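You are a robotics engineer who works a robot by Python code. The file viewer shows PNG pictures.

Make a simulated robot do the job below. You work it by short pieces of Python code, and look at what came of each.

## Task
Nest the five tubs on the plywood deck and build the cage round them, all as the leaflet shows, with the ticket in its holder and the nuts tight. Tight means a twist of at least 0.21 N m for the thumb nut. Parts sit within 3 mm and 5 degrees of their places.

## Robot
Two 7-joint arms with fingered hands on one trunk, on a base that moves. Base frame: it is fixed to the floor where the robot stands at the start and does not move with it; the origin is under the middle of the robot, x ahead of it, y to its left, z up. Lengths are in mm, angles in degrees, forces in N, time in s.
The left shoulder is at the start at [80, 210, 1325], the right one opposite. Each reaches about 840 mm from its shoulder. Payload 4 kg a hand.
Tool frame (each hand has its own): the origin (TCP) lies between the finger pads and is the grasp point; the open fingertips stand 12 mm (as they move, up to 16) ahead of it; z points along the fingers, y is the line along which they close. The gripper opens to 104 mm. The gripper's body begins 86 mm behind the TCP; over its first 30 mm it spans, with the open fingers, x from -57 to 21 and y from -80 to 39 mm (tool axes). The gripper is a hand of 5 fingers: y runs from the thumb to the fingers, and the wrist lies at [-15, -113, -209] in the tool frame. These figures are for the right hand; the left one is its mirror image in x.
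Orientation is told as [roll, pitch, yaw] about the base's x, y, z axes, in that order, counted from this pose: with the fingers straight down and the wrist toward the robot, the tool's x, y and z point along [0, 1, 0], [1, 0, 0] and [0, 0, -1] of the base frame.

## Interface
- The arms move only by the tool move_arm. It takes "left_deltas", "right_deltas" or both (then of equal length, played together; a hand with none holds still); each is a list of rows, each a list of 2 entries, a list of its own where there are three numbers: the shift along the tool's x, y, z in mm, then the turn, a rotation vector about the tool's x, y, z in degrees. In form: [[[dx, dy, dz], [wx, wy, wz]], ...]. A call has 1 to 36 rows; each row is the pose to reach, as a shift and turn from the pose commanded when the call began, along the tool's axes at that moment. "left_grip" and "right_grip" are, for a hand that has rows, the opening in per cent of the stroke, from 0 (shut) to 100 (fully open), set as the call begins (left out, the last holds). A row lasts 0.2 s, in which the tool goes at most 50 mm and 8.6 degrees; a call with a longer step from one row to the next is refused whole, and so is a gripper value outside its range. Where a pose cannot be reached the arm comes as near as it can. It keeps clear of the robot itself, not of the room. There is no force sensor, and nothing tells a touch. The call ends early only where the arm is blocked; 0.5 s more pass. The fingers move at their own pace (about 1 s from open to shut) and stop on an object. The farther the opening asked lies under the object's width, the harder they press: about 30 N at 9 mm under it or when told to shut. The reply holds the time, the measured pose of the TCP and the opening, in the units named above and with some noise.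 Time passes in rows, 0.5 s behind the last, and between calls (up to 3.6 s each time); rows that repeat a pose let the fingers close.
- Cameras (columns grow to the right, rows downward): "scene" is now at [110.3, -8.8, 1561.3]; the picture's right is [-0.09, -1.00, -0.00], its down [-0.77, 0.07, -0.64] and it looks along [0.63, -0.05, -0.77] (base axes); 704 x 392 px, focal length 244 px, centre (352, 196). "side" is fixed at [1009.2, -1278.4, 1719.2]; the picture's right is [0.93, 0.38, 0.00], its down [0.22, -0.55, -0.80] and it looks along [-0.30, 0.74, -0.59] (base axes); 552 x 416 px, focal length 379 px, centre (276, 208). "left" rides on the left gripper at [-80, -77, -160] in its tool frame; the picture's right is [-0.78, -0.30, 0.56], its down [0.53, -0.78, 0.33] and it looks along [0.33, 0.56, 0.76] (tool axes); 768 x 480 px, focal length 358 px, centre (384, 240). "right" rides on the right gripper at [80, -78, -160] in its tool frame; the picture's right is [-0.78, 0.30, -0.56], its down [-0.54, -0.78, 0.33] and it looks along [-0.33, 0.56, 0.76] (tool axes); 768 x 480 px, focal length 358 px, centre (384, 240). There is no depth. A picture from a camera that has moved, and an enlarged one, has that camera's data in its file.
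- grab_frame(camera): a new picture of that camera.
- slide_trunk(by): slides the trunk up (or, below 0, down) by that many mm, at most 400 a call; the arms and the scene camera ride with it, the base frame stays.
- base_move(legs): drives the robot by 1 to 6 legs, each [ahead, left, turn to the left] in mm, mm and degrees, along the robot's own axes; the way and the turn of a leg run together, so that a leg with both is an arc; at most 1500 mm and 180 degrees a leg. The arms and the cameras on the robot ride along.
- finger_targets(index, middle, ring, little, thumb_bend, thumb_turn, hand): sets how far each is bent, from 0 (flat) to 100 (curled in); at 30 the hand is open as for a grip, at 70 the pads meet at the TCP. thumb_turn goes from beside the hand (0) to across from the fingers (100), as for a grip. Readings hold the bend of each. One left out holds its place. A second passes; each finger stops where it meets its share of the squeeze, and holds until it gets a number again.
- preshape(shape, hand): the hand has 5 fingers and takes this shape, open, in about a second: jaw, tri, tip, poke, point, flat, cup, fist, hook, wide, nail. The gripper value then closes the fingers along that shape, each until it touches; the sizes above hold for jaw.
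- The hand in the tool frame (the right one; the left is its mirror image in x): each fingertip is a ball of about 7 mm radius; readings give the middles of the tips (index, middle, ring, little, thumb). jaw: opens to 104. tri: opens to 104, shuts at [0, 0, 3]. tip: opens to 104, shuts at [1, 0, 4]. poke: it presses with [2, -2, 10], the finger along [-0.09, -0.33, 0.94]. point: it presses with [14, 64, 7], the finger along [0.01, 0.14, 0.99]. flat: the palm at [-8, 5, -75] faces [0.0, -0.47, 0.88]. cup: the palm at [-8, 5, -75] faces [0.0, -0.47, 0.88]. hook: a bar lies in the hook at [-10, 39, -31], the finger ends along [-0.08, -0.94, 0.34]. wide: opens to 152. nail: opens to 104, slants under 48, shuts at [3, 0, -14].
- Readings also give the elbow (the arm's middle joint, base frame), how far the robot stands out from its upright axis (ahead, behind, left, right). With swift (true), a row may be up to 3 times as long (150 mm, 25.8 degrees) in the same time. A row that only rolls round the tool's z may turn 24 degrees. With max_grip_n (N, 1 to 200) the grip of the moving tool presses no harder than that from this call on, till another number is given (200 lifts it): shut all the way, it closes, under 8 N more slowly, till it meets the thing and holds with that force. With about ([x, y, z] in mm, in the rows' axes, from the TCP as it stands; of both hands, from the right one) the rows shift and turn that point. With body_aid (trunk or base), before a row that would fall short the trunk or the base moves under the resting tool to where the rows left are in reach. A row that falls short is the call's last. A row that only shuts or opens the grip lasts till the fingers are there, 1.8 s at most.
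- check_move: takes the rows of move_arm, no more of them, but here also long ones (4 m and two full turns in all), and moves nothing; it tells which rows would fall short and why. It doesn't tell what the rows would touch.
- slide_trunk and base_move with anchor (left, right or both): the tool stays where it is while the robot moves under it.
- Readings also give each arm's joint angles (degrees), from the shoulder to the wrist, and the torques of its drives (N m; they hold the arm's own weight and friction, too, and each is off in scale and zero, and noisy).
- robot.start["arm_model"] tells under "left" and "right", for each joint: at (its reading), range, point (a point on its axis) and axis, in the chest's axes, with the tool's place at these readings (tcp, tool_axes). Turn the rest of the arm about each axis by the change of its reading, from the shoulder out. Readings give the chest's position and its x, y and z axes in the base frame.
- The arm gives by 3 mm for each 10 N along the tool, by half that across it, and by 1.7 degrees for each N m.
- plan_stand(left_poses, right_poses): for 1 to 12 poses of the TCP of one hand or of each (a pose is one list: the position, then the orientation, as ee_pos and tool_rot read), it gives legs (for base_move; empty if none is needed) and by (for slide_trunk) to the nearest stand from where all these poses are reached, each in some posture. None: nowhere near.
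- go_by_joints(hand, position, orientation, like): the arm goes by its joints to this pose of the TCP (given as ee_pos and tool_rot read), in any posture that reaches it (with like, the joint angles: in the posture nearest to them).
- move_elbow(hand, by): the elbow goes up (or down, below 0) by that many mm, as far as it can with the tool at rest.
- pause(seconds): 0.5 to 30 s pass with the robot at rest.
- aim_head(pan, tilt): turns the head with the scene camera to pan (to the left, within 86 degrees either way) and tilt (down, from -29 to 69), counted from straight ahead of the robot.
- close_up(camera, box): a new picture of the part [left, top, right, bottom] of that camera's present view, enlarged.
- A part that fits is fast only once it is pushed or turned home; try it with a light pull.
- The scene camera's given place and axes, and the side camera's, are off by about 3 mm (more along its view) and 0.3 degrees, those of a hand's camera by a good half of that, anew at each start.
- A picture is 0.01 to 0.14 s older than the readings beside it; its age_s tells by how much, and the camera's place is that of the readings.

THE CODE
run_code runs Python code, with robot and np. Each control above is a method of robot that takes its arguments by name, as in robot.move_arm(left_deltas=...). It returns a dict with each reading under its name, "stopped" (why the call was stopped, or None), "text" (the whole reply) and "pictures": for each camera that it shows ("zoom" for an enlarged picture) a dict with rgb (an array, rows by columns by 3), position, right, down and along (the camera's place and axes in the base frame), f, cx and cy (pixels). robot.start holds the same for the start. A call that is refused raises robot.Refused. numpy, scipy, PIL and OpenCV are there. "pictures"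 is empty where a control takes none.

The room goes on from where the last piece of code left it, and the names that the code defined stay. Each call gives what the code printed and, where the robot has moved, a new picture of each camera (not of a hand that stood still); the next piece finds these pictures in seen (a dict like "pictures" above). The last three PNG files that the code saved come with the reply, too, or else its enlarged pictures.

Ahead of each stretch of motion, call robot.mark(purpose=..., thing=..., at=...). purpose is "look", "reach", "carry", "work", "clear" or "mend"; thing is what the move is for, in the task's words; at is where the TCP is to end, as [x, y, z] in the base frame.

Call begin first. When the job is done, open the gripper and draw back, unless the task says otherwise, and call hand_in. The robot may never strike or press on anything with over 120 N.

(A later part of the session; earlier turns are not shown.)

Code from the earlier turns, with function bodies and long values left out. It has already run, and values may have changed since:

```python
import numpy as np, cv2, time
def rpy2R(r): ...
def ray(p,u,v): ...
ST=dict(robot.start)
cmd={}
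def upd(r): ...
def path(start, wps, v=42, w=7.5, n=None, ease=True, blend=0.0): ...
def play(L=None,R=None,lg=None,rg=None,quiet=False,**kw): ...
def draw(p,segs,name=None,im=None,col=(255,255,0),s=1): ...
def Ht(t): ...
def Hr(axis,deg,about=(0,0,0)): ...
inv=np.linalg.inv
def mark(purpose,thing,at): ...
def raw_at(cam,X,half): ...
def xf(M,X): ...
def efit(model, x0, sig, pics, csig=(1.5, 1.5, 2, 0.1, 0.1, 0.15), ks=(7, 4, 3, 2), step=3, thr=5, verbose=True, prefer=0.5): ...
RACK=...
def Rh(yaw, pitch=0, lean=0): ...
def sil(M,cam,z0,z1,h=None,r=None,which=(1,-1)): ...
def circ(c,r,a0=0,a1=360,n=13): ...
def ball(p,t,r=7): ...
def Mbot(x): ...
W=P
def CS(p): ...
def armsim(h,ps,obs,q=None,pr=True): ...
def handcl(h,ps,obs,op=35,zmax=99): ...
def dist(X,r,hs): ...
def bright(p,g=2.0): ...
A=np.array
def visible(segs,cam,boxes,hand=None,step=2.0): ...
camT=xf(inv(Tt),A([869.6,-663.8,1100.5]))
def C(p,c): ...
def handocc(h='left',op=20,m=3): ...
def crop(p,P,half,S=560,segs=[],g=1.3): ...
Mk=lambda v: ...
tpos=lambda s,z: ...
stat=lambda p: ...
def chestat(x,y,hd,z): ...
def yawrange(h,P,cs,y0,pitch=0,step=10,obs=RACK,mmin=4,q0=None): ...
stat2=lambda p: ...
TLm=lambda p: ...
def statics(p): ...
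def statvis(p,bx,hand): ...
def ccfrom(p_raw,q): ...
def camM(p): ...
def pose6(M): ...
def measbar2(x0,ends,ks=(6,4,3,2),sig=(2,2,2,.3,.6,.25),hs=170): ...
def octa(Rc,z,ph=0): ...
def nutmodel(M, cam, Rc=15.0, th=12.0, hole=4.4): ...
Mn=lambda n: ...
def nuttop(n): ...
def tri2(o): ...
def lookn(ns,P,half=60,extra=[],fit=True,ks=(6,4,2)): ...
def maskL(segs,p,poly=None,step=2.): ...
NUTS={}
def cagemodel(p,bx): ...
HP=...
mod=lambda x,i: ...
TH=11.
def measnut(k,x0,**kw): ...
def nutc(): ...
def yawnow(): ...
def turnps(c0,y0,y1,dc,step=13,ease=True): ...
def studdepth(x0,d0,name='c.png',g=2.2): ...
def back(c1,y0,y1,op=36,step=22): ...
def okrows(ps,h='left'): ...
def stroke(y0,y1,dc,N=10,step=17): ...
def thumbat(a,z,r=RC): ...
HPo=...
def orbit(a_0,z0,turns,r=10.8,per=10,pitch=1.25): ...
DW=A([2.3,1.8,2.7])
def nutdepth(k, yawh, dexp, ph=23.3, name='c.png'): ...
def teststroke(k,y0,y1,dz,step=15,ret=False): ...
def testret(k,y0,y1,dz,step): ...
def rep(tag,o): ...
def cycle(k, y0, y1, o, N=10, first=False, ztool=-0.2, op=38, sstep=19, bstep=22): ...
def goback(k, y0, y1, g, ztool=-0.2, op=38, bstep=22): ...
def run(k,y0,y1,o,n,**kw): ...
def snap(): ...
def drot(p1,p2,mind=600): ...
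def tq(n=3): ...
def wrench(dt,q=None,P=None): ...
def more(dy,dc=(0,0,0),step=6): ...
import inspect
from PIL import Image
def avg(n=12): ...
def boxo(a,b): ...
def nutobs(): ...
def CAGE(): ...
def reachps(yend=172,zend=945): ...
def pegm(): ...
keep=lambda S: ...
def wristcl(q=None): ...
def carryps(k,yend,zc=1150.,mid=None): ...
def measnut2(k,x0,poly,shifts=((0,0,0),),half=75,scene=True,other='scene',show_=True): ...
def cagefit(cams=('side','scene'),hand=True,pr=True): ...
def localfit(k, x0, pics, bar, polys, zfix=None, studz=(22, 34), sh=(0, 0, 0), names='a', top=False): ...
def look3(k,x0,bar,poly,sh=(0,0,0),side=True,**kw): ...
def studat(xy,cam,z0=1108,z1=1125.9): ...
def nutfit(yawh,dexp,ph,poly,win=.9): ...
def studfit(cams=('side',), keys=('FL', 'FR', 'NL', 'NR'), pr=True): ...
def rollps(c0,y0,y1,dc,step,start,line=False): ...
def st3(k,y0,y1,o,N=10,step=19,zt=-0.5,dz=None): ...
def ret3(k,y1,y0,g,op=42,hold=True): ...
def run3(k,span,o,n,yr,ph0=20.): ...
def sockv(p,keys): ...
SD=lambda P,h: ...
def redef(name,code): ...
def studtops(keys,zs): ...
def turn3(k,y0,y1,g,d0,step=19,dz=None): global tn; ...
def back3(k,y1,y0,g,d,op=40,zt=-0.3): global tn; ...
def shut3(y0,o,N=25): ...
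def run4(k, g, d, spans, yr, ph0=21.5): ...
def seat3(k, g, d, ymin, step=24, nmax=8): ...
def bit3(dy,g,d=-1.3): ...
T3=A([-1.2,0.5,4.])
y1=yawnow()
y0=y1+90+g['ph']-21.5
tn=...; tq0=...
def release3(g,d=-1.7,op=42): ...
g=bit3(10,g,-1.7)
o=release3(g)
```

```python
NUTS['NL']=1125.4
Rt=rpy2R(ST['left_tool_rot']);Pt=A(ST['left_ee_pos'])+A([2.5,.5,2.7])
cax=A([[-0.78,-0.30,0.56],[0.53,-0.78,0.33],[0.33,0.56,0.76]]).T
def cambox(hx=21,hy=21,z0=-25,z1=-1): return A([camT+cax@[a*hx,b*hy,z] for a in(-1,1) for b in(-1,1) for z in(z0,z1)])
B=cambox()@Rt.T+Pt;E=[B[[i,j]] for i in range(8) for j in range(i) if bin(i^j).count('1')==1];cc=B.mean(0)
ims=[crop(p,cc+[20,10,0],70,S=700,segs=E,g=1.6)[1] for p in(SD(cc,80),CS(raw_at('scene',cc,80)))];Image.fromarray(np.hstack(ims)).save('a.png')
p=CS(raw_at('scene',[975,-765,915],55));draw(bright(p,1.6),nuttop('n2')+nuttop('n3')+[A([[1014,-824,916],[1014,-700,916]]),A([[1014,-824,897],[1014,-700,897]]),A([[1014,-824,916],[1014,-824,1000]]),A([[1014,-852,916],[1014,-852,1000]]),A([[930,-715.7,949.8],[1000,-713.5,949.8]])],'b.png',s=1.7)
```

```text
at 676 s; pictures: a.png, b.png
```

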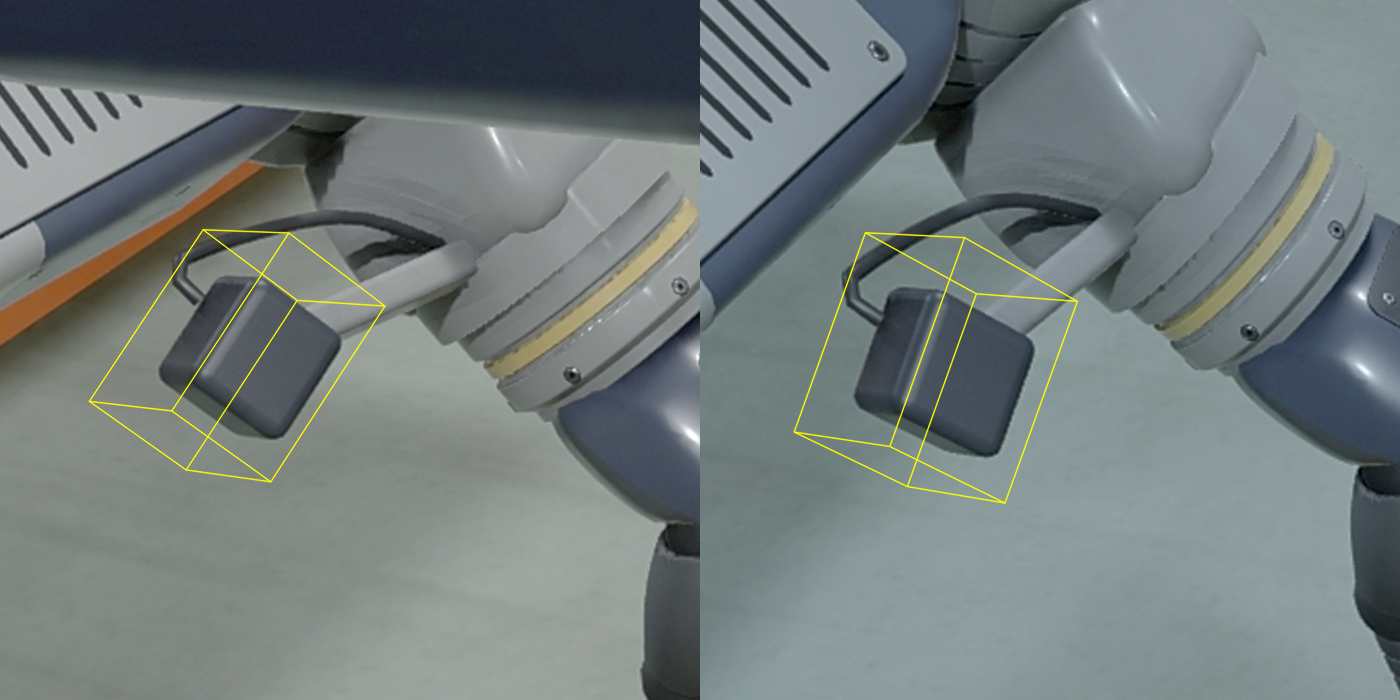

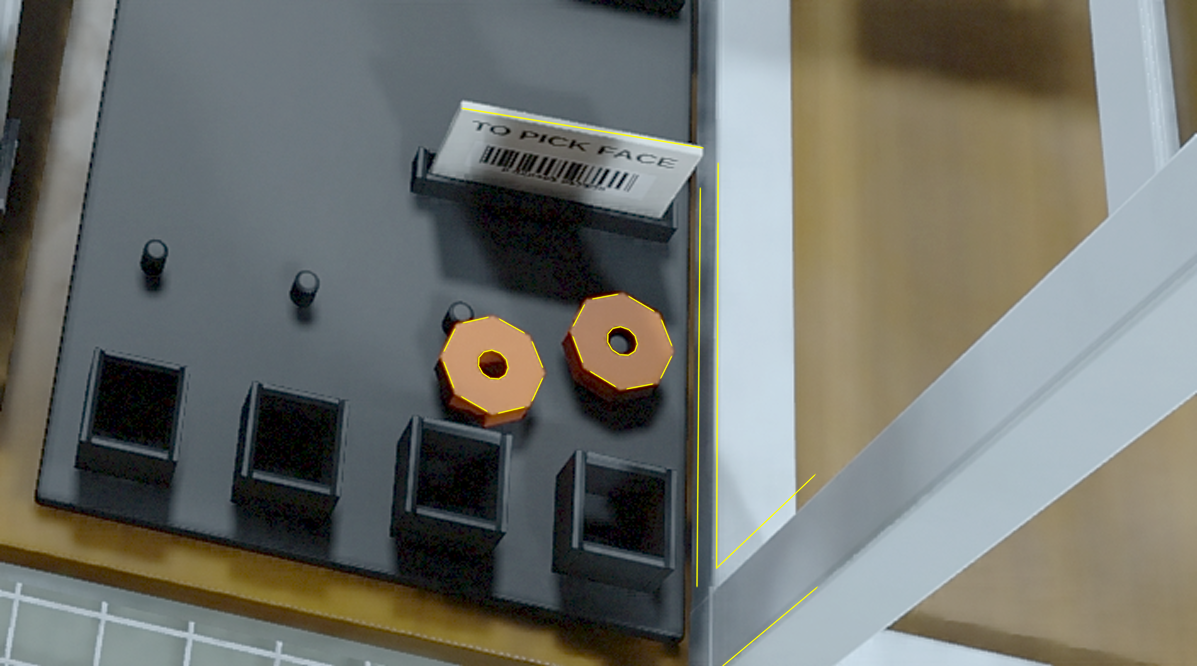

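```python
CAMP=np.vstack([cambox(14.5,14.5,-24,-3),camT+cax@[0,0,-38],camT+cax@[-12,0,-38],camT+cax@[0,-14,-36]]+[camT+cax@[0,0,-12]+(A([-15,-85,-175.])-camT)*s for s in(.3,.6)])
camcl=lambda p,R,obs=None:round(float(dist(CAMP@R.T+p+DW,np.r_[np.zeros(8),2,2,2,6,6],RACK if obs is None else obs)),1)
TICK=[boxo([930,-717,897],[1000.5,-712,950])];SOCKS=[boxo([a,-828,897],[b,-800.5,921]) for a,b in((836,863),(881.5,909),(927,955),(973.5,1001))];LOW=[boxo([1013.5,-852,850],[1500,600,916])]
def tippts(w,x=0.):
    # index and thumb of the left pinch, w = tip distance from the middle
    seg=lambda a,b,r0,r1,n=5:[(A(a)+(A(b)-A(a))*t,r0+(r1-r0)*t) for t in np.linspace(0,1,n)]
    I=seg([x,w,4.],[x,w+8,-11],7.2,8.5)+seg([x,w+8,-11.],[x-3,w+14,-40],8.5,10)+seg([x-3,w+14,-40.],[x-6,28,-84],10,11)
    Th=seg([0,-w,3.],[0,-w-6,-19],8,9.5)+seg([0,-w-6,-19.],[0,-w-5,-50],9.5,14)
    return [(A([p for p,r in L]),A([r for p,r in L])) for L in(I,Th)]
def nutcl(X,r,n): d=np.linalg.norm(X[:,:2]-W[n][:2],axis=1)-14.6;dz=np.maximum(0,X[:,2]-911.4);return round(float((np.hypot(d,dz)-r).min()),1)
for yw,pt in((62,0),(62,-3),(62,-5),(60,-4),(64,-5),(66,-6)):
    R_=Rh(yw,pt);p=A([987.8,-761.5,907.5])-R_@[0,0,3.5];(I,ri),(Th,rt)=tippts(24);I=I@R_.T+p;Th=Th@R_.T+p
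    print(yw,pt,'cam',camcl(p-DW,R_),'index: ticket %.1f low %.1f'%(dist(I,ri,TICK),dist(I,ri,LOW)),'thumb: sock %.1f n2'%dist(Th,rt,SOCKS),nutcl(Th,rt,'n2'),'z',I[0,2].round(1),Th[0,2].round(1))
```

```text
62 0 cam 4.2 index: ticket 4.6 low 3.7 thumb: sock 5.1 n2 3.2 z 907.0 908.0
62 -3 cam 12.4 index: ticket 6.2 low 4.3 thumb: sock 4.1 n2 3.0 z 908.3 906.7
62 -5 cam 17.8 index: ticket 7.3 low 4.9 thumb: sock 3.1 n2 2.9 z 909.1 905.9
60 -4 cam 16.2 index: ticket 7.8 low 3.7 thumb: sock 4.2 n2 2.1 z 908.7 906.3
64 -5 cam 16.7 index: ticket 6.5 low 5.7 thumb: sock 2.6 n2 3.8 z 909.1 905.9
66 -6 cam 18.2 index: ticket 6.3 low 6.8 thumb: sock 1.7 n2 4.7 z 909.5 905.5
at 676 s; pictures: none, as the robot has not moved
```

```python
p0,R0_=cmd['left'];up=[(p0+[0,0,12],R0_),(p0+[2,-2,27],Rh(yawnow()+4,0)),(p0+[8,-6,36],Rh(yawnow()+9,0))]
tt=A([0.1,0.,3.5]);Rp=Rh(62,-2);pg=A([987.8,-761.5,907.6])-Rp@tt-DW
wp=[(A([700,-660,1165.]),Rh(36,0)),(A([860,-755,1160.]),Rh(52,-1)),(A([940,-778,1080.]),Rh(60,-2)),(pg+[-5,-5,75],Rp),(pg+[0,-.5,32],Rp)]
ps=path(up[-1],wp,v=44,w=7);ok=okrows(up+ps);print(len(ps),ok);armsim('left',up+ps,RACK);armsim('left',up+ps,CAGE())
print([camcl(p,R) for p,R in ps]);print(handcl('left',ps,CAGE(),op=35))
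if ok and min(camcl(p,R) for p,R in ps)>7:
    mark('clear','thumb nut',up[-1][0]);r=play(L=up,quiet=True)
    mark('reach','thumb nut',pg);r=upd(robot.preshape(shape='tip',hand='left'));r=play(L=ps,lg=33);print(ST['left_fingertips'])
    tp=lookn(['n2','n3'],[985,-765,920],half=62)
```

```text
16 True
[(30, 407), (30, 409), (33, 410), (35, 412), (40, 414), (43, 415), (43, 408), (44, 369), (38, 329), (33, 284), (30, 240), (28, 198), (31, 163), (35, 130), (34, 98), (38, 80), (42, 62), (47, 52), (50, 50)] [  5.  45. -93.  80.   7. -65.  74.] elbow [ 617. -848. 1180.] wrist [ 918. -862. 1148.]
[(30, 195), (30, 208), (33, 214), (35, 207), (40, 197), (43, 188), (43, 183), (44, 181), (38, 180), (33, 176), (30, 158), (28, 138), (31, 118), (35, 100), (34, 87), (38, 75), (42, 59), (47, 47), (50, 38)] [  5.  45. -93.  80.   7. -65.  74.] elbow [ 617. -848. 1180.] wrist [ 918. -862. 1148.]
[497.6, 454.7, 406.8, 358.3, 310.7, 264.4, 219.6, 175.2, 132.3, 98.1, 69.0, 46.9, 30.0, 16.9, 12.0, 10.3]
[28, 43, 49, 61, 62, 55, 34, 26, 40, 61, 85, 102, 98, 102, 96, 100]
left pos [985.2, -765.2, 940.0] rot [-0.4, -2.0, 61.9] w 34.2 | cmd [ 985.5 -764.   940.4] [ 0. -2. 62.] q [-1.1, 66.6, -116.1, 82.1, 22.3, -60.2, 98.4] elbow [641.9, -790.0, 1276.9]
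[[-1.4, 24.5, 3.7], [8.9, -3.8, -46.7], [24.9, -7.1, -54.7], [35.7, -8.4, -62.6], [-0.2, -24.5, 3.3]]
n [34] of [49] med px 0.11 cam [[0.02, -1.52, 0.66, 0.03, 0.0, -0.0]]
true tcp - cmd [2.8 0.1 2.2]
index [1001.2 -742.8  939.8] thumb [ 977.1 -785.5  938.4] mid [ 989.2 -764.1  939.1]
at 682 s; pictures: scene, left, side, b.png, a.png
```

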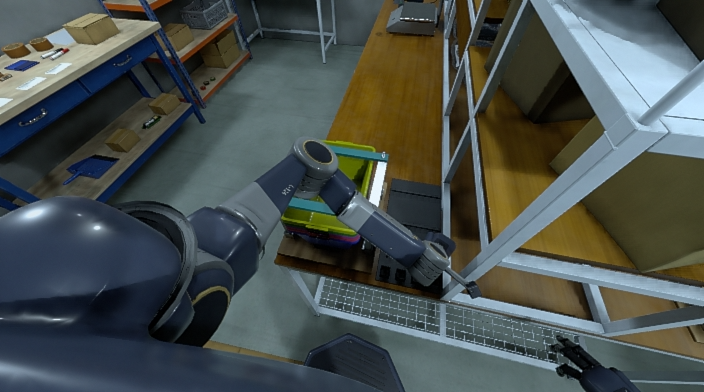

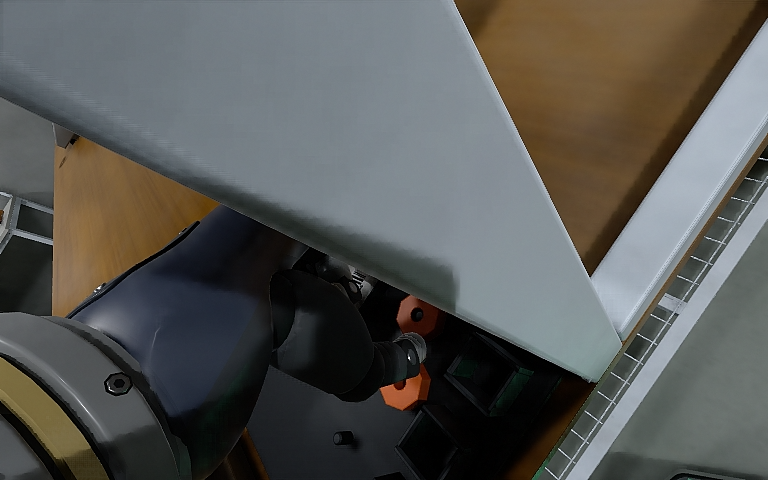

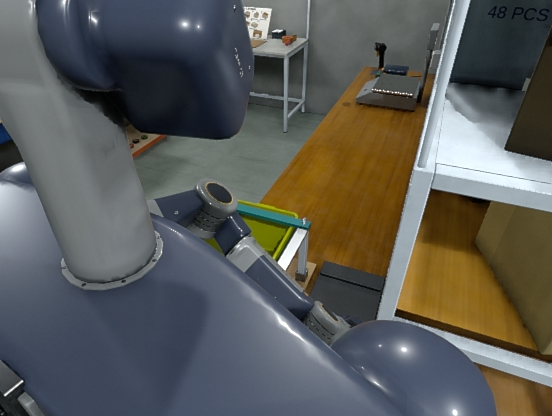

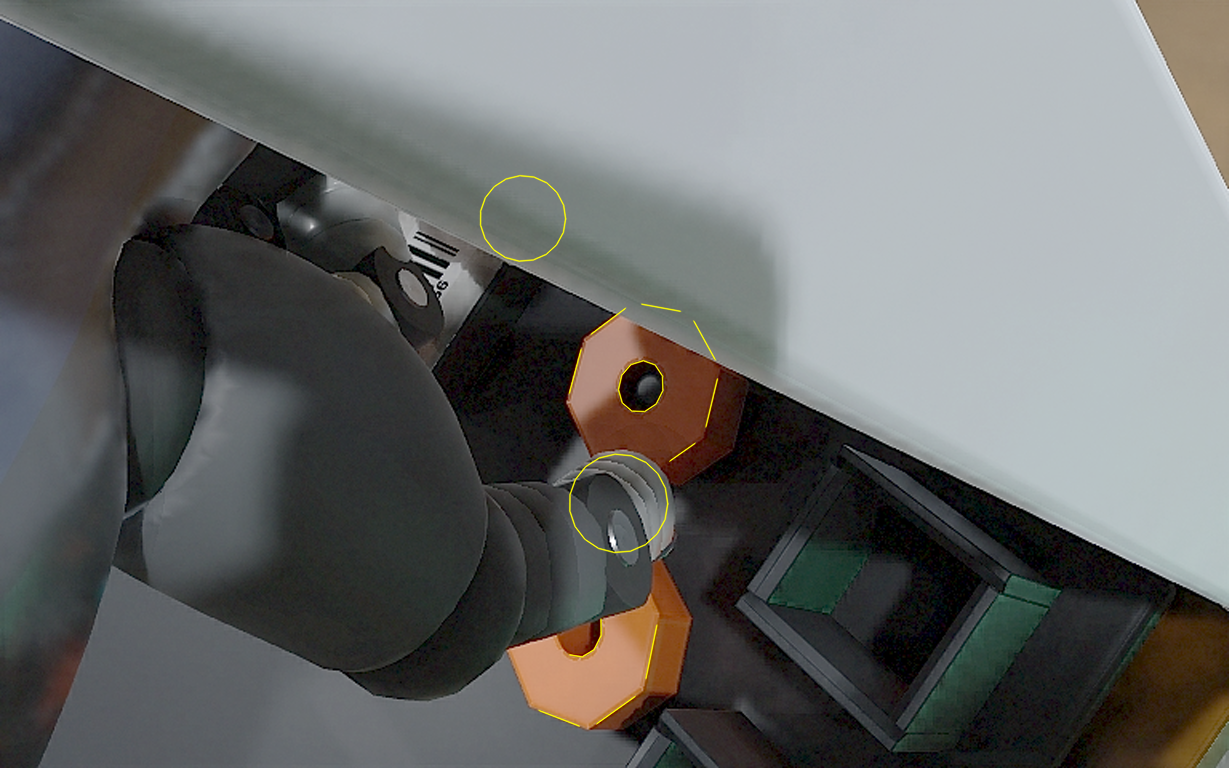

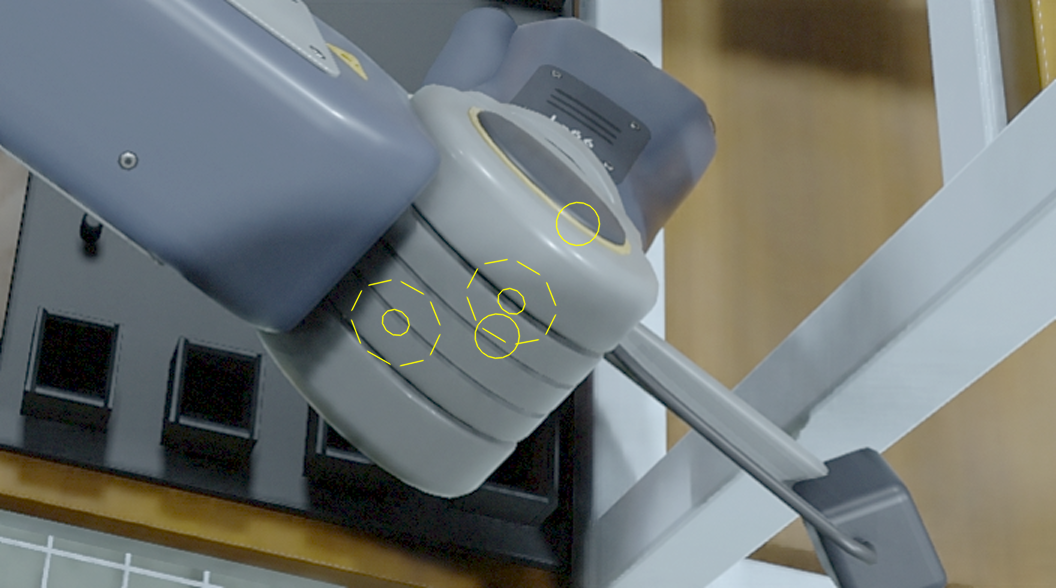

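```python
pg=cmd['left'][0]+A([-1.2,2.3,-31.3]);ps=path(cmd['left'],[(pg+[0,0,20],Rp),(pg,Rp)],v=10)
if okrows(ps):
    r=play(L=ps);print(ST['left_fingertips'])
    Rt=rpy2R(ST['left_tool_rot']);pb=C(raw_at('left',[980,-770,911],40),'left')
    ex=visible(nuttop('n3')[4:7]+nuttop('n3')[-1:],pb,[],(np.zeros((1,3)),A([0.])));x,pp,sd=efit(lambda x,i:ex,[0.],[1.],[pb],csig=(2,2,2,.15,.15,.15),ks=(12,6,3,2),step=1);pb=pp[0];P_=pb['position']-Rt@camT;tp=A(ST['left_fingertips'])@Rt.T+P_;print((P_-cmd['left'][0]).round(1),tp[[0,4]].round(1),tp[[0,4]].mean(0).round(1))
    draw(bright(pb,1.8),ex+[ball(pb,t) for t in tp[[0,4]]],'b.png',s=1.4)
    m=tp[[0,4]].mean(0)-[987.8,-761.5,907.7]
    if np.linalg.norm(m[:2])<2 and abs(m[2])<1.6:
        r=play(L=[cmd['left']],lg=0,max_grip_n=10);print(ST['left_fingertips'])
        pb=C(raw_at('left',[980,-770,911],40),'left');draw(bright(pb,1.8),[],'a.png',s=1.4)
```

```text
left pos [984.6, -761.3, 909.5] rot [-0.3, -2.0, 61.8] w 34.2 | cmd [ 984.3 -761.7  909.1] [ 0. -2. 62.] q [-2.2, 63.4, -117.7, 77.0, 19.5, -56.7, 100.1] elbow [646.0, -798.2, 1264.3]
[[-1.4, 24.5, 3.7], [8.9, -3.8, -46.7], [24.9, -7.1, -54.7], [35.7, -8.4, -62.6], [-0.2, -24.5, 3.3]]
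n [27] of [46] med px 0.16 cam [[0.26, -1.46, 0.26, 0.03, 0.01, -0.01]]
[3.  1.6 2.4] [[1000.2 -739.   908.6]
 [ 976.  -781.6  907.3]] [ 988.1 -760.3  908. ]
left pos [985.3, -762.4, 909.0] rot [-0.3, -2.0, 61.8] w 22.7 | cmd [ 984.3 -761.7  909.1] [ 0. -2. 62.] q [-2.3, 63.3, -117.6, 76.8, 19.5, -56.6, 100.1] elbow [645.6, -798.3, 1261.7]
[[0.2, 17.3, 4.6], [6.9, -3.4, -51.7], [24.7, -6.7, -59.7], [34.9, -6.8, -65.8], [0.0, -20.4, 3.5]]
at 685 s; pictures: scene, left, side, b.png, a.png
```

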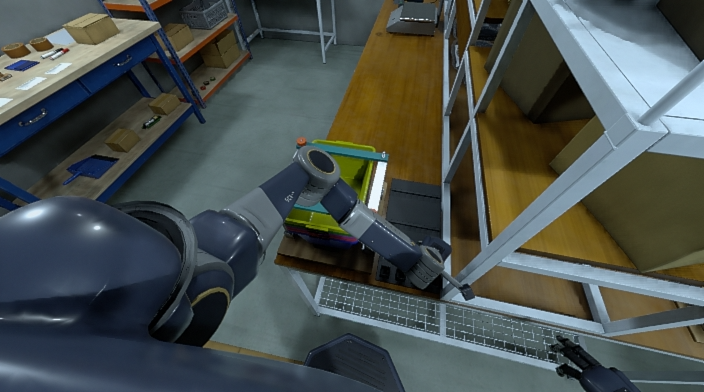

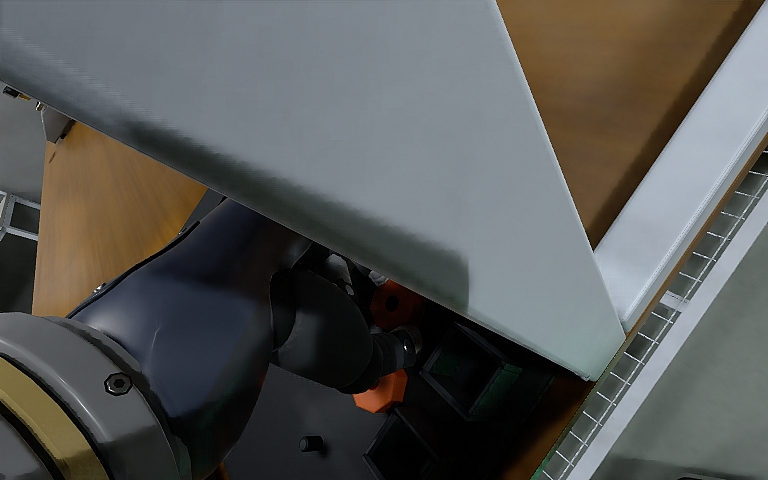

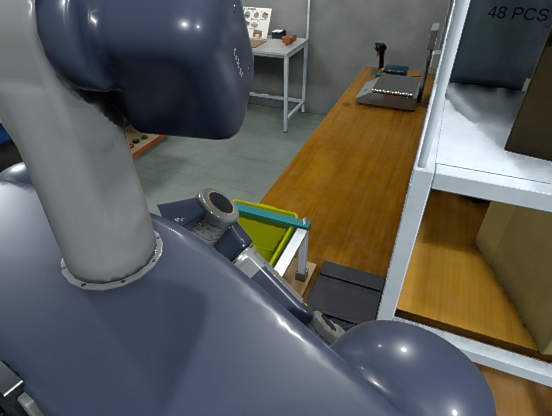

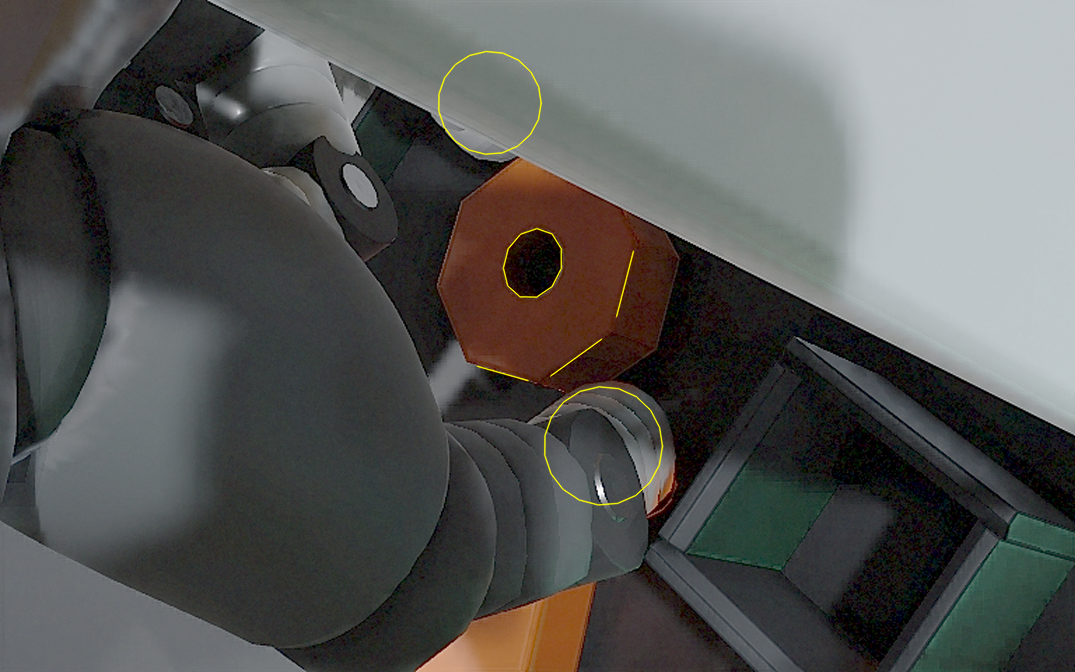

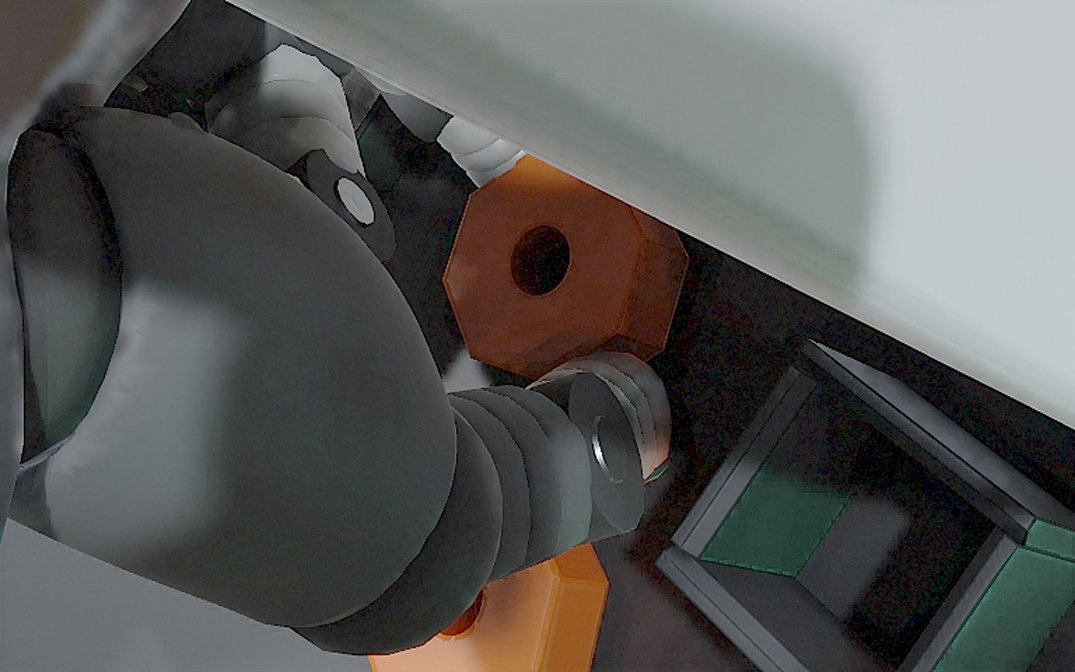

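```python
tn=A([0.1,-1.2,4.]);c=nutc();f=lambda P,yy,pt=0:(A(P,float)-Rh(yy,pt)@tn,Rh(yy,pt))
tgt=A([*W['FL'][:2],1126.9+11+27-4.])-DW
a=path(cmd['left'],[f(c+[0,0,20],62,-2)],v=8,ease=False)
wp=[f(c+[-4,-3,60],62,-2),f([945,-765,1040],68,-2),f([895,-720,1130],90,-2),f([850,-640,1180],128,-2),f([800,-562,1178],166,-2),f(tgt+[0,0,6],180,-2),f(tgt,182,-2)]
ps=a+path(a[-1],wp,v=42,w=8.3);ok=okrows(ps);print(len(ps),ok);armsim('left',ps,RACK);armsim('left',ps,CAGE());cc=[camcl(p,R) for p,R in ps];print(cc);print(handcl('left',ps,CAGE(),op=22))
if ok and min(cc)>6:
    mark('carry','thumb nut',A([*W['FL'][:2],1130.])-DW);r=play(L=ps);print(ST['left_fingertips'])
    o=nutfit(yawnow(),5,26,HP);rep('grip',o);print(o['x'].round(1));CUR='FL'
    P=W['FL']+[0,0,12];pS=CS(raw_at('scene',P,45));pD=SD(P,45);pH=C(raw_at('left',P,42),'left')
    Image.fromarray(np.hstack([crop(p,P,38,S=620,g=1.6,segs=studat(W['FL'][:2],p)+nutmodel(Mbot(o['x']),p,th=TH))[1] for p in(pS,pD,pH)])).save('a.png')
```

```text
21 True
[(36, 50), (41, 50), (45, 50), (48, 53), (41, 62), (33, 75), (25, 81), (17, 83), (11, 84), (8, 78), (7, 72), (7, 70), (7, 75), (8, 73), (8, 71), (8, 70), (8, 71), (7, 73), (5, 78), (4, 87), (3, 91)] [  -7.   91. -102.   26.   73. -112.  130.] elbow [ 690. -765. 1398.] wrist [ 909. -557. 1370.]
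[(36, 39), (41, 41), (45, 43), (48, 51), (41, 52), (33, 54), (25, 58), (17, 69), (11, 88), (8, 111), (7, 140), (7, 173), (7, 206), (8, 232), (8, 237), (8, 241), (8, 245), (7, 248), (5, 241), (4, 229), (3, 222)] [  -7.   91. -102.   26.   73. -112.  130.] elbow [ 690. -765. 1398.] wrist [ 909. -557. 1370.]
[8.0, 8.0, 8.0, 9.8, 10.7, 18.4, 8.3, 5.0, 14.0, 28.0, 55.1, 88.7, 91.3, 85.3, 89.2, 95.2, 103.6, 103.9, 100.4, 110.4, 115.6]
[96, 96, 96, 94, 97, 93, 89, 71, 65, 65, 64, 67, 73, 79, 76, 62, 52, 48, 43, 36, 29]
at 685 s; pictures: scene, side
```

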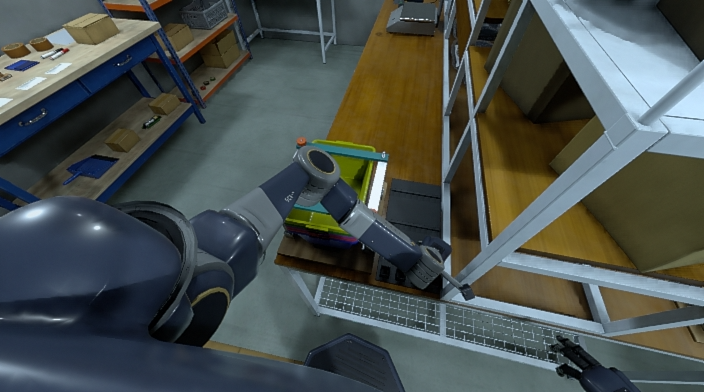

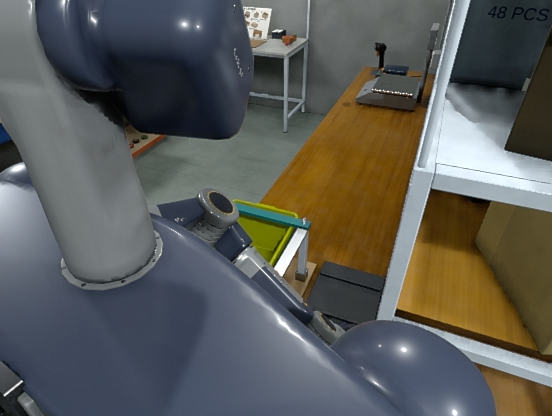

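```python
print(ST['chest position'])
wp=[f(c+[-4,-3,58],62,-2),f([930,-772,1020],64,-2),f([880,-735,1115],84,-2),f([845,-645,1178],124,-2),f([800,-562,1178],162,-2),f(tgt+[0,0,6],176,-2),f(tgt,178,-2)]
ps=a+path(a[-1],wp,v=42,w=8.3);ok=okrows(ps);print(len(ps),ok);cc=[camcl(p,R) for p,R in ps];print(cc);cl=handcl('left',ps,CAGE(),op=22);print(cl)
if ok and min(cc)>7.5 and min(cl)>20:
    mark('carry','thumb nut',A([*W['FL'][:2],1130.])-DW);r=play(L=ps);print(ST['left_fingertips'])
    o=nutfit(yawnow(),5,26,HP);rep('grip',o);print(o['x'].round(1));CUR='FL'
    P=W['FL']+[0,0,12];pS=CS(raw_at('scene',P,45));pD=SD(P,45);pH=C(raw_at('left',P,42),'left')
    Image.fromarray(np.hstack([crop(p,P,38,S=620,g=1.6,segs=studat(W['FL'][:2],p)+nutmodel(Mbot(o['x']),p,th=TH))[1] for p in(pS,pD,pH)])).save('a.png')
```

```text
[818.3, -1169.9, 1390.1]
21 True
[8.0, 8.0, 8.0, 9.9, 19.1, 40.0, 33.7, 31.4, 34.2, 37.4, 49.5, 76.4, 98.3, 89.7, 92.6, 97.1, 103.8, 105.5, 101.0, 106.6, 110.5]
[96, 96, 96, 94, 89, 74, 68, 53, 46, 48, 51, 58, 67, 76, 75, 62, 52, 47, 43, 36, 29]
left pos [783.8, -548.2, 1163.0] rot [0.0, -2.3, 178.0] w 22.7 | cmd [ 785.2 -547.9 1162.2] [  0.  -2. 178.] q [-3.6, 89.6, -94.8, 33.6, 64.6, -113.3, 129.6] elbow [655.5, -772.3, 1386.5]
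[[0.2, 17.3, 4.6], [7.8, -1.5, -59.2], [25.6, -4.2, -65.1], [36.5, -5.3, -69.7], [0.0, -20.4, 3.5]]
 grip d 5.90 ph 25.6 fit 0.53 in-tool [-0.8, 0.5, -1.1] [0.2, 17.3, 4.6] [0.0, -20.4, 3.5] q7 -0.07 defl [-1.4, -0.3, 0.8] 689.7
[ 786.2 -546.8 1164.8    1.    -1.9  203.6]
at 690 s; pictures: scene, left, side, a.png
```

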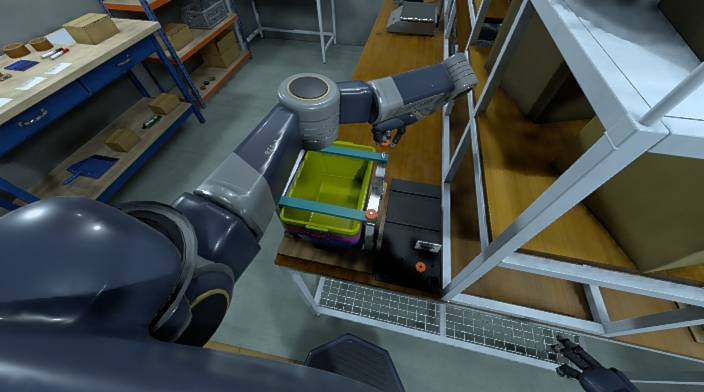

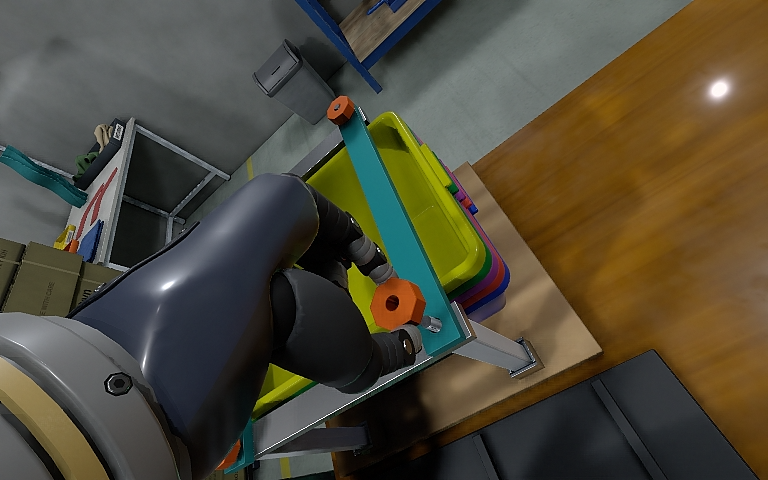

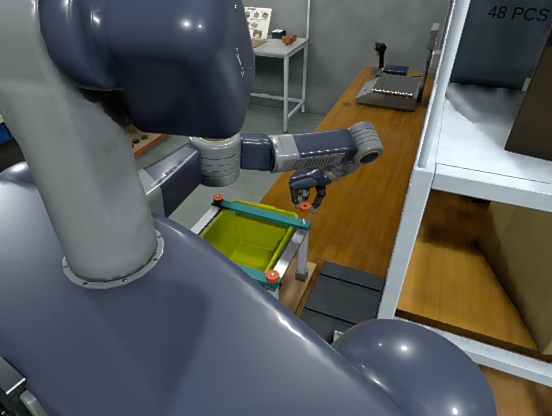

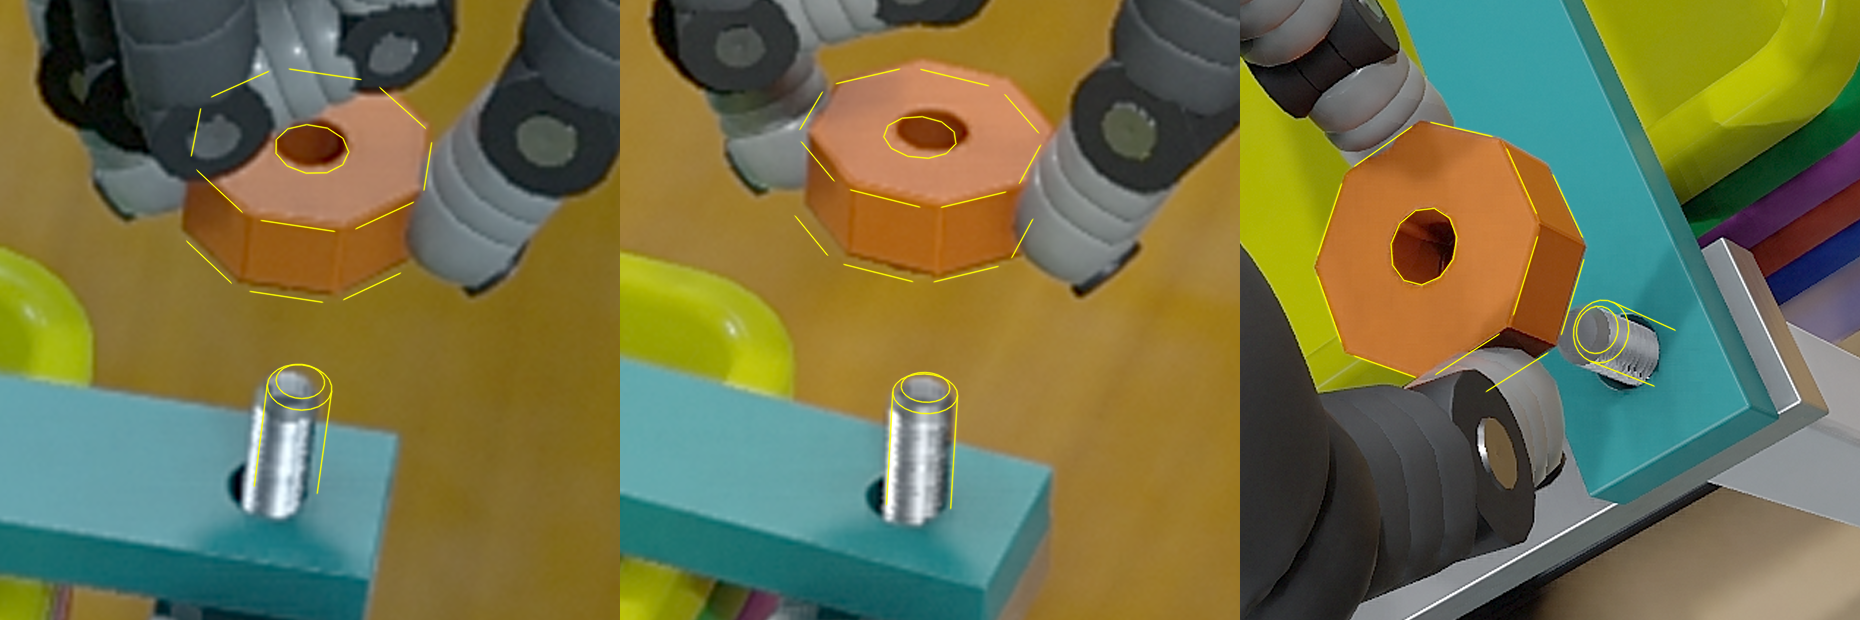

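```python
def relfit(k,pics,P,half,studpx,borepx,x0,polys,S=620):
    qs=[crop(p,P,half,S=S)[0] for p in pics];pp=[];ob=[]
    for p,q,s,b in zip(pics,qs,studpx,borepx):
        o_,d=ray(q,*s);d=d/np.linalg.norm(d);v=W[k]-o_;sh=v-d*(v@d);pp.append(dict(p,position=A(p['position'])+sh));ob.append((dict(q,position=A(q['position'])+sh),b))
    X,e=tri2(ob);print('bore - stud top',(X-W[k]).round(2),round(e,2));x=x0.copy();x[:3]=X
    M=Mbot(x);nb=(M@Hr([0,0,1],22.5)@Ht([0,0,-6]),(14,14,6.3));nh=(np.zeros((1,3)),A([0.]));hand=handocc(op=25,m=1);N=[];Sd=[]
    for p,poly in zip(pp,polys):
        f=(lambda L,bx:maskL(visible(L,p,bx,nh),p,poly,.7)) if poly is not None else (lambda L,bx:visible(L,p,bx,hand))
        N.append([xf(inv(M),S_) for S_ in f(nutmodel(M,p,th=TH),[])]);Sd.append(sil(Ht([*W[k][:2],0]),p,1113,1125,3.9,3.9)+[circ(W[k],2.9,0,360,16)])
    mod=lambda x,i:[xf(Mbot(x),S_) for S_ in N[i]]+Sd[i]
    x,pp,sd=efit(mod,x,[1,1,1,3,3,4],pp,csig=(.5,.5,1.5,.02,.02,.02),ks=(4,3,2),step=.6)
    M=Mbot(x);dv=xf(M,A([0,0,-15.]))-W[k];print('hub - stud top',dv.round(2),'axis',np.degrees(M[:2,2]).round(1),sd.round(2))
    Image.fromarray(np.hstack([crop(p,P,half,S=S,g=1.6,segs=mod(x,i))[1] for i,p in enumerate(pp)])).save('a.png');return x,dv
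x,dv=relfit('FL',[pS,pD,pH],P,38,[(290,383),(305,389),(350,328)],[(312,141),(311,131),(184,246)],o['x'],[None,None,HP])
```

```text
bore - stud top [-1.2  0.7 38.6] 0.09
n [144, 201, 157] of [249, 240, 241] med px 0.20 cam [[0.17, -0.31, -1.02, 0.01, 0.0, 0.0], [0.17, -0.25, 0.1, 0.01, 0.01, -0.0], [-0.02, -0.35, -1.49, 0.0, 0.0, -0.0]]
hub - stud top [-1.3  0.5 23.9] axis [0.8 1.4] [0.1 0.1 0.2 0.3 0.3 0.6]
at 690 s; pictures: a.png
```

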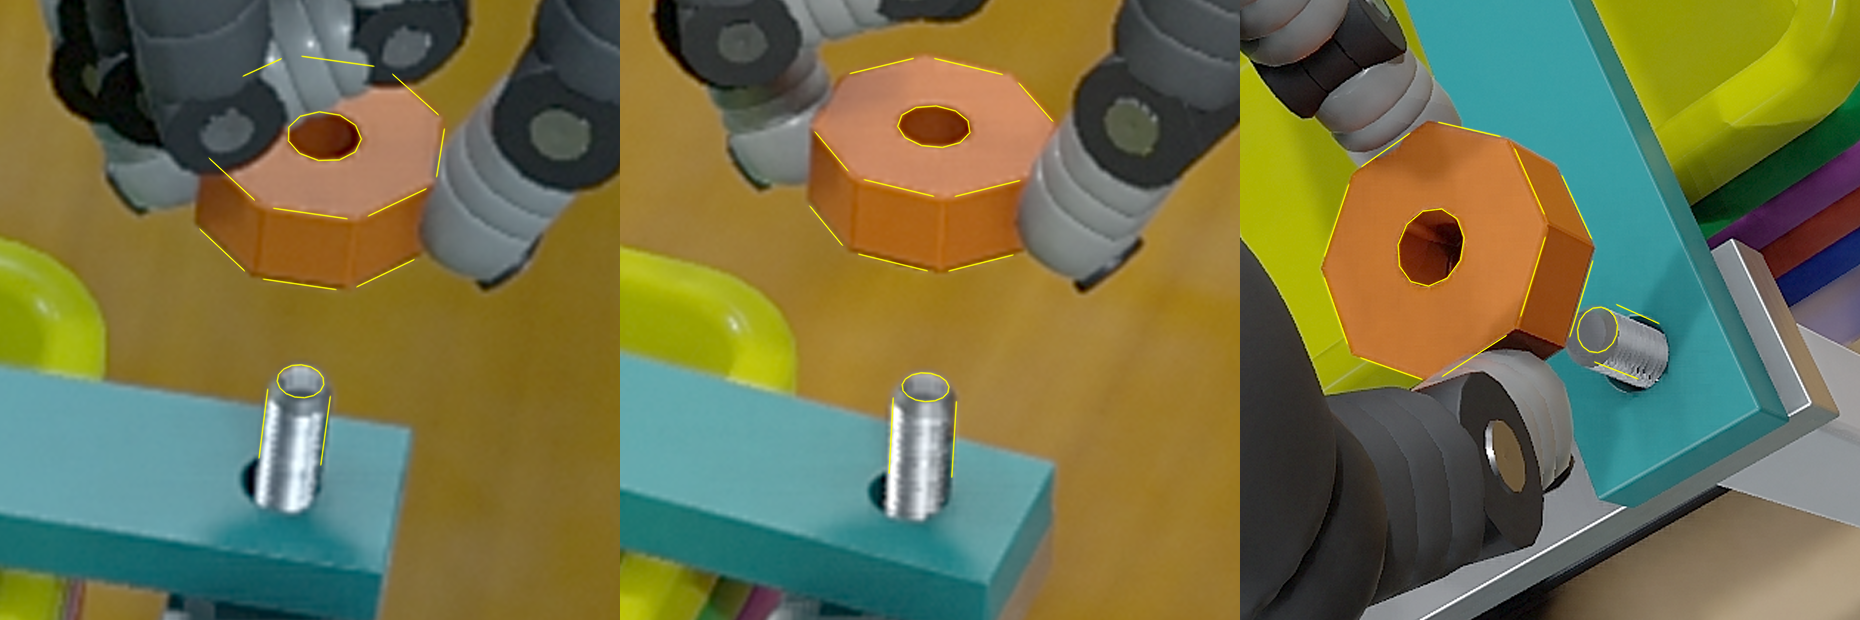

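```python
pH2=C(raw_at('left',W['FL']+[0,0,8],26),'left')
q,im=crop(pH2,W['FL']-[0,0,5],13,S=760,g=1.3,segs=studat(W['FL'][:2],pH2,z0=1111));q2,im2=crop(pH2,W['FL']-[0,0,5],13,S=760,g=1.3)
Image.fromarray(np.hstack([im,im2])).save('a.png')
```

```text
at 690 s; pictures: a.png
```

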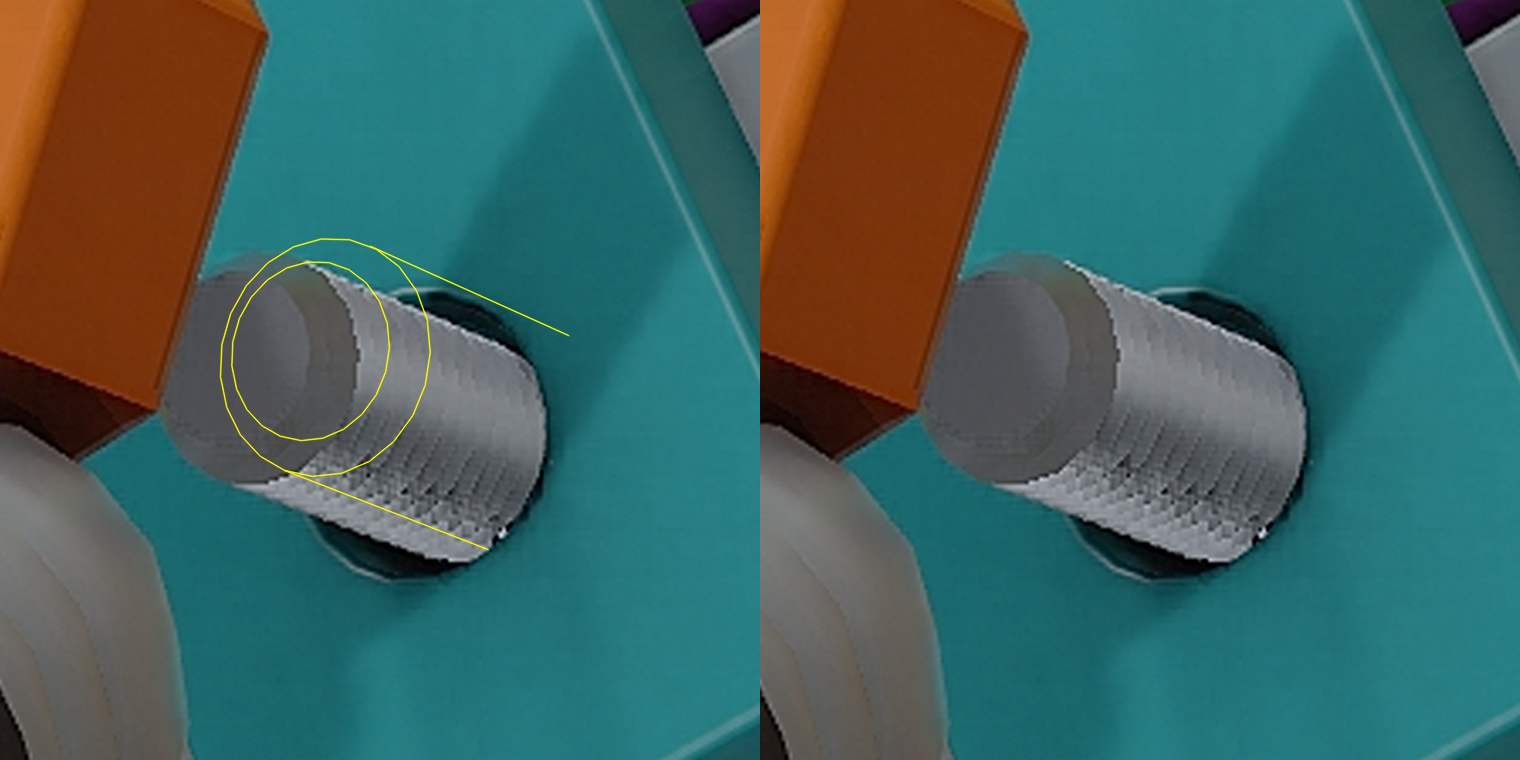

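```python
redef('relfit',inspect.getsource(relfit).replace("+[circ(W[k],2.9,0,360,16)])","+([circ(W[k],2.85,0,360,16)] if poly is None else [circ(W[k]-[0,0,1.15],3.95,0,360,20)]))"))
x,dv=relfit('FL',[pS,pD,pH],P,38,[(290,383),(305,389),(336.5,331.5)],[(312,141),(311,131),(184,246)],o['x'],[None,None,HP])
```

```text
bore - stud top [-1.4  2.  37.4] 0.34
n [134, 193, 177] of [220, 234, 246] med px 0.19 cam [[0.06, -0.33, -0.73, 0.01, 0.0, -0.0], [0.2, -0.11, 0.3, 0.0, 0.01, -0.0], [-0.38, -0.26, -0.8, 0.0, -0.0, 0.0]]
hub - stud top [-1.5  1.6 22.9] axis [0.8 1.3] [0.1 0.1 0.2 0.3 0.4 0.6]
at 690 s; pictures: a.png
```

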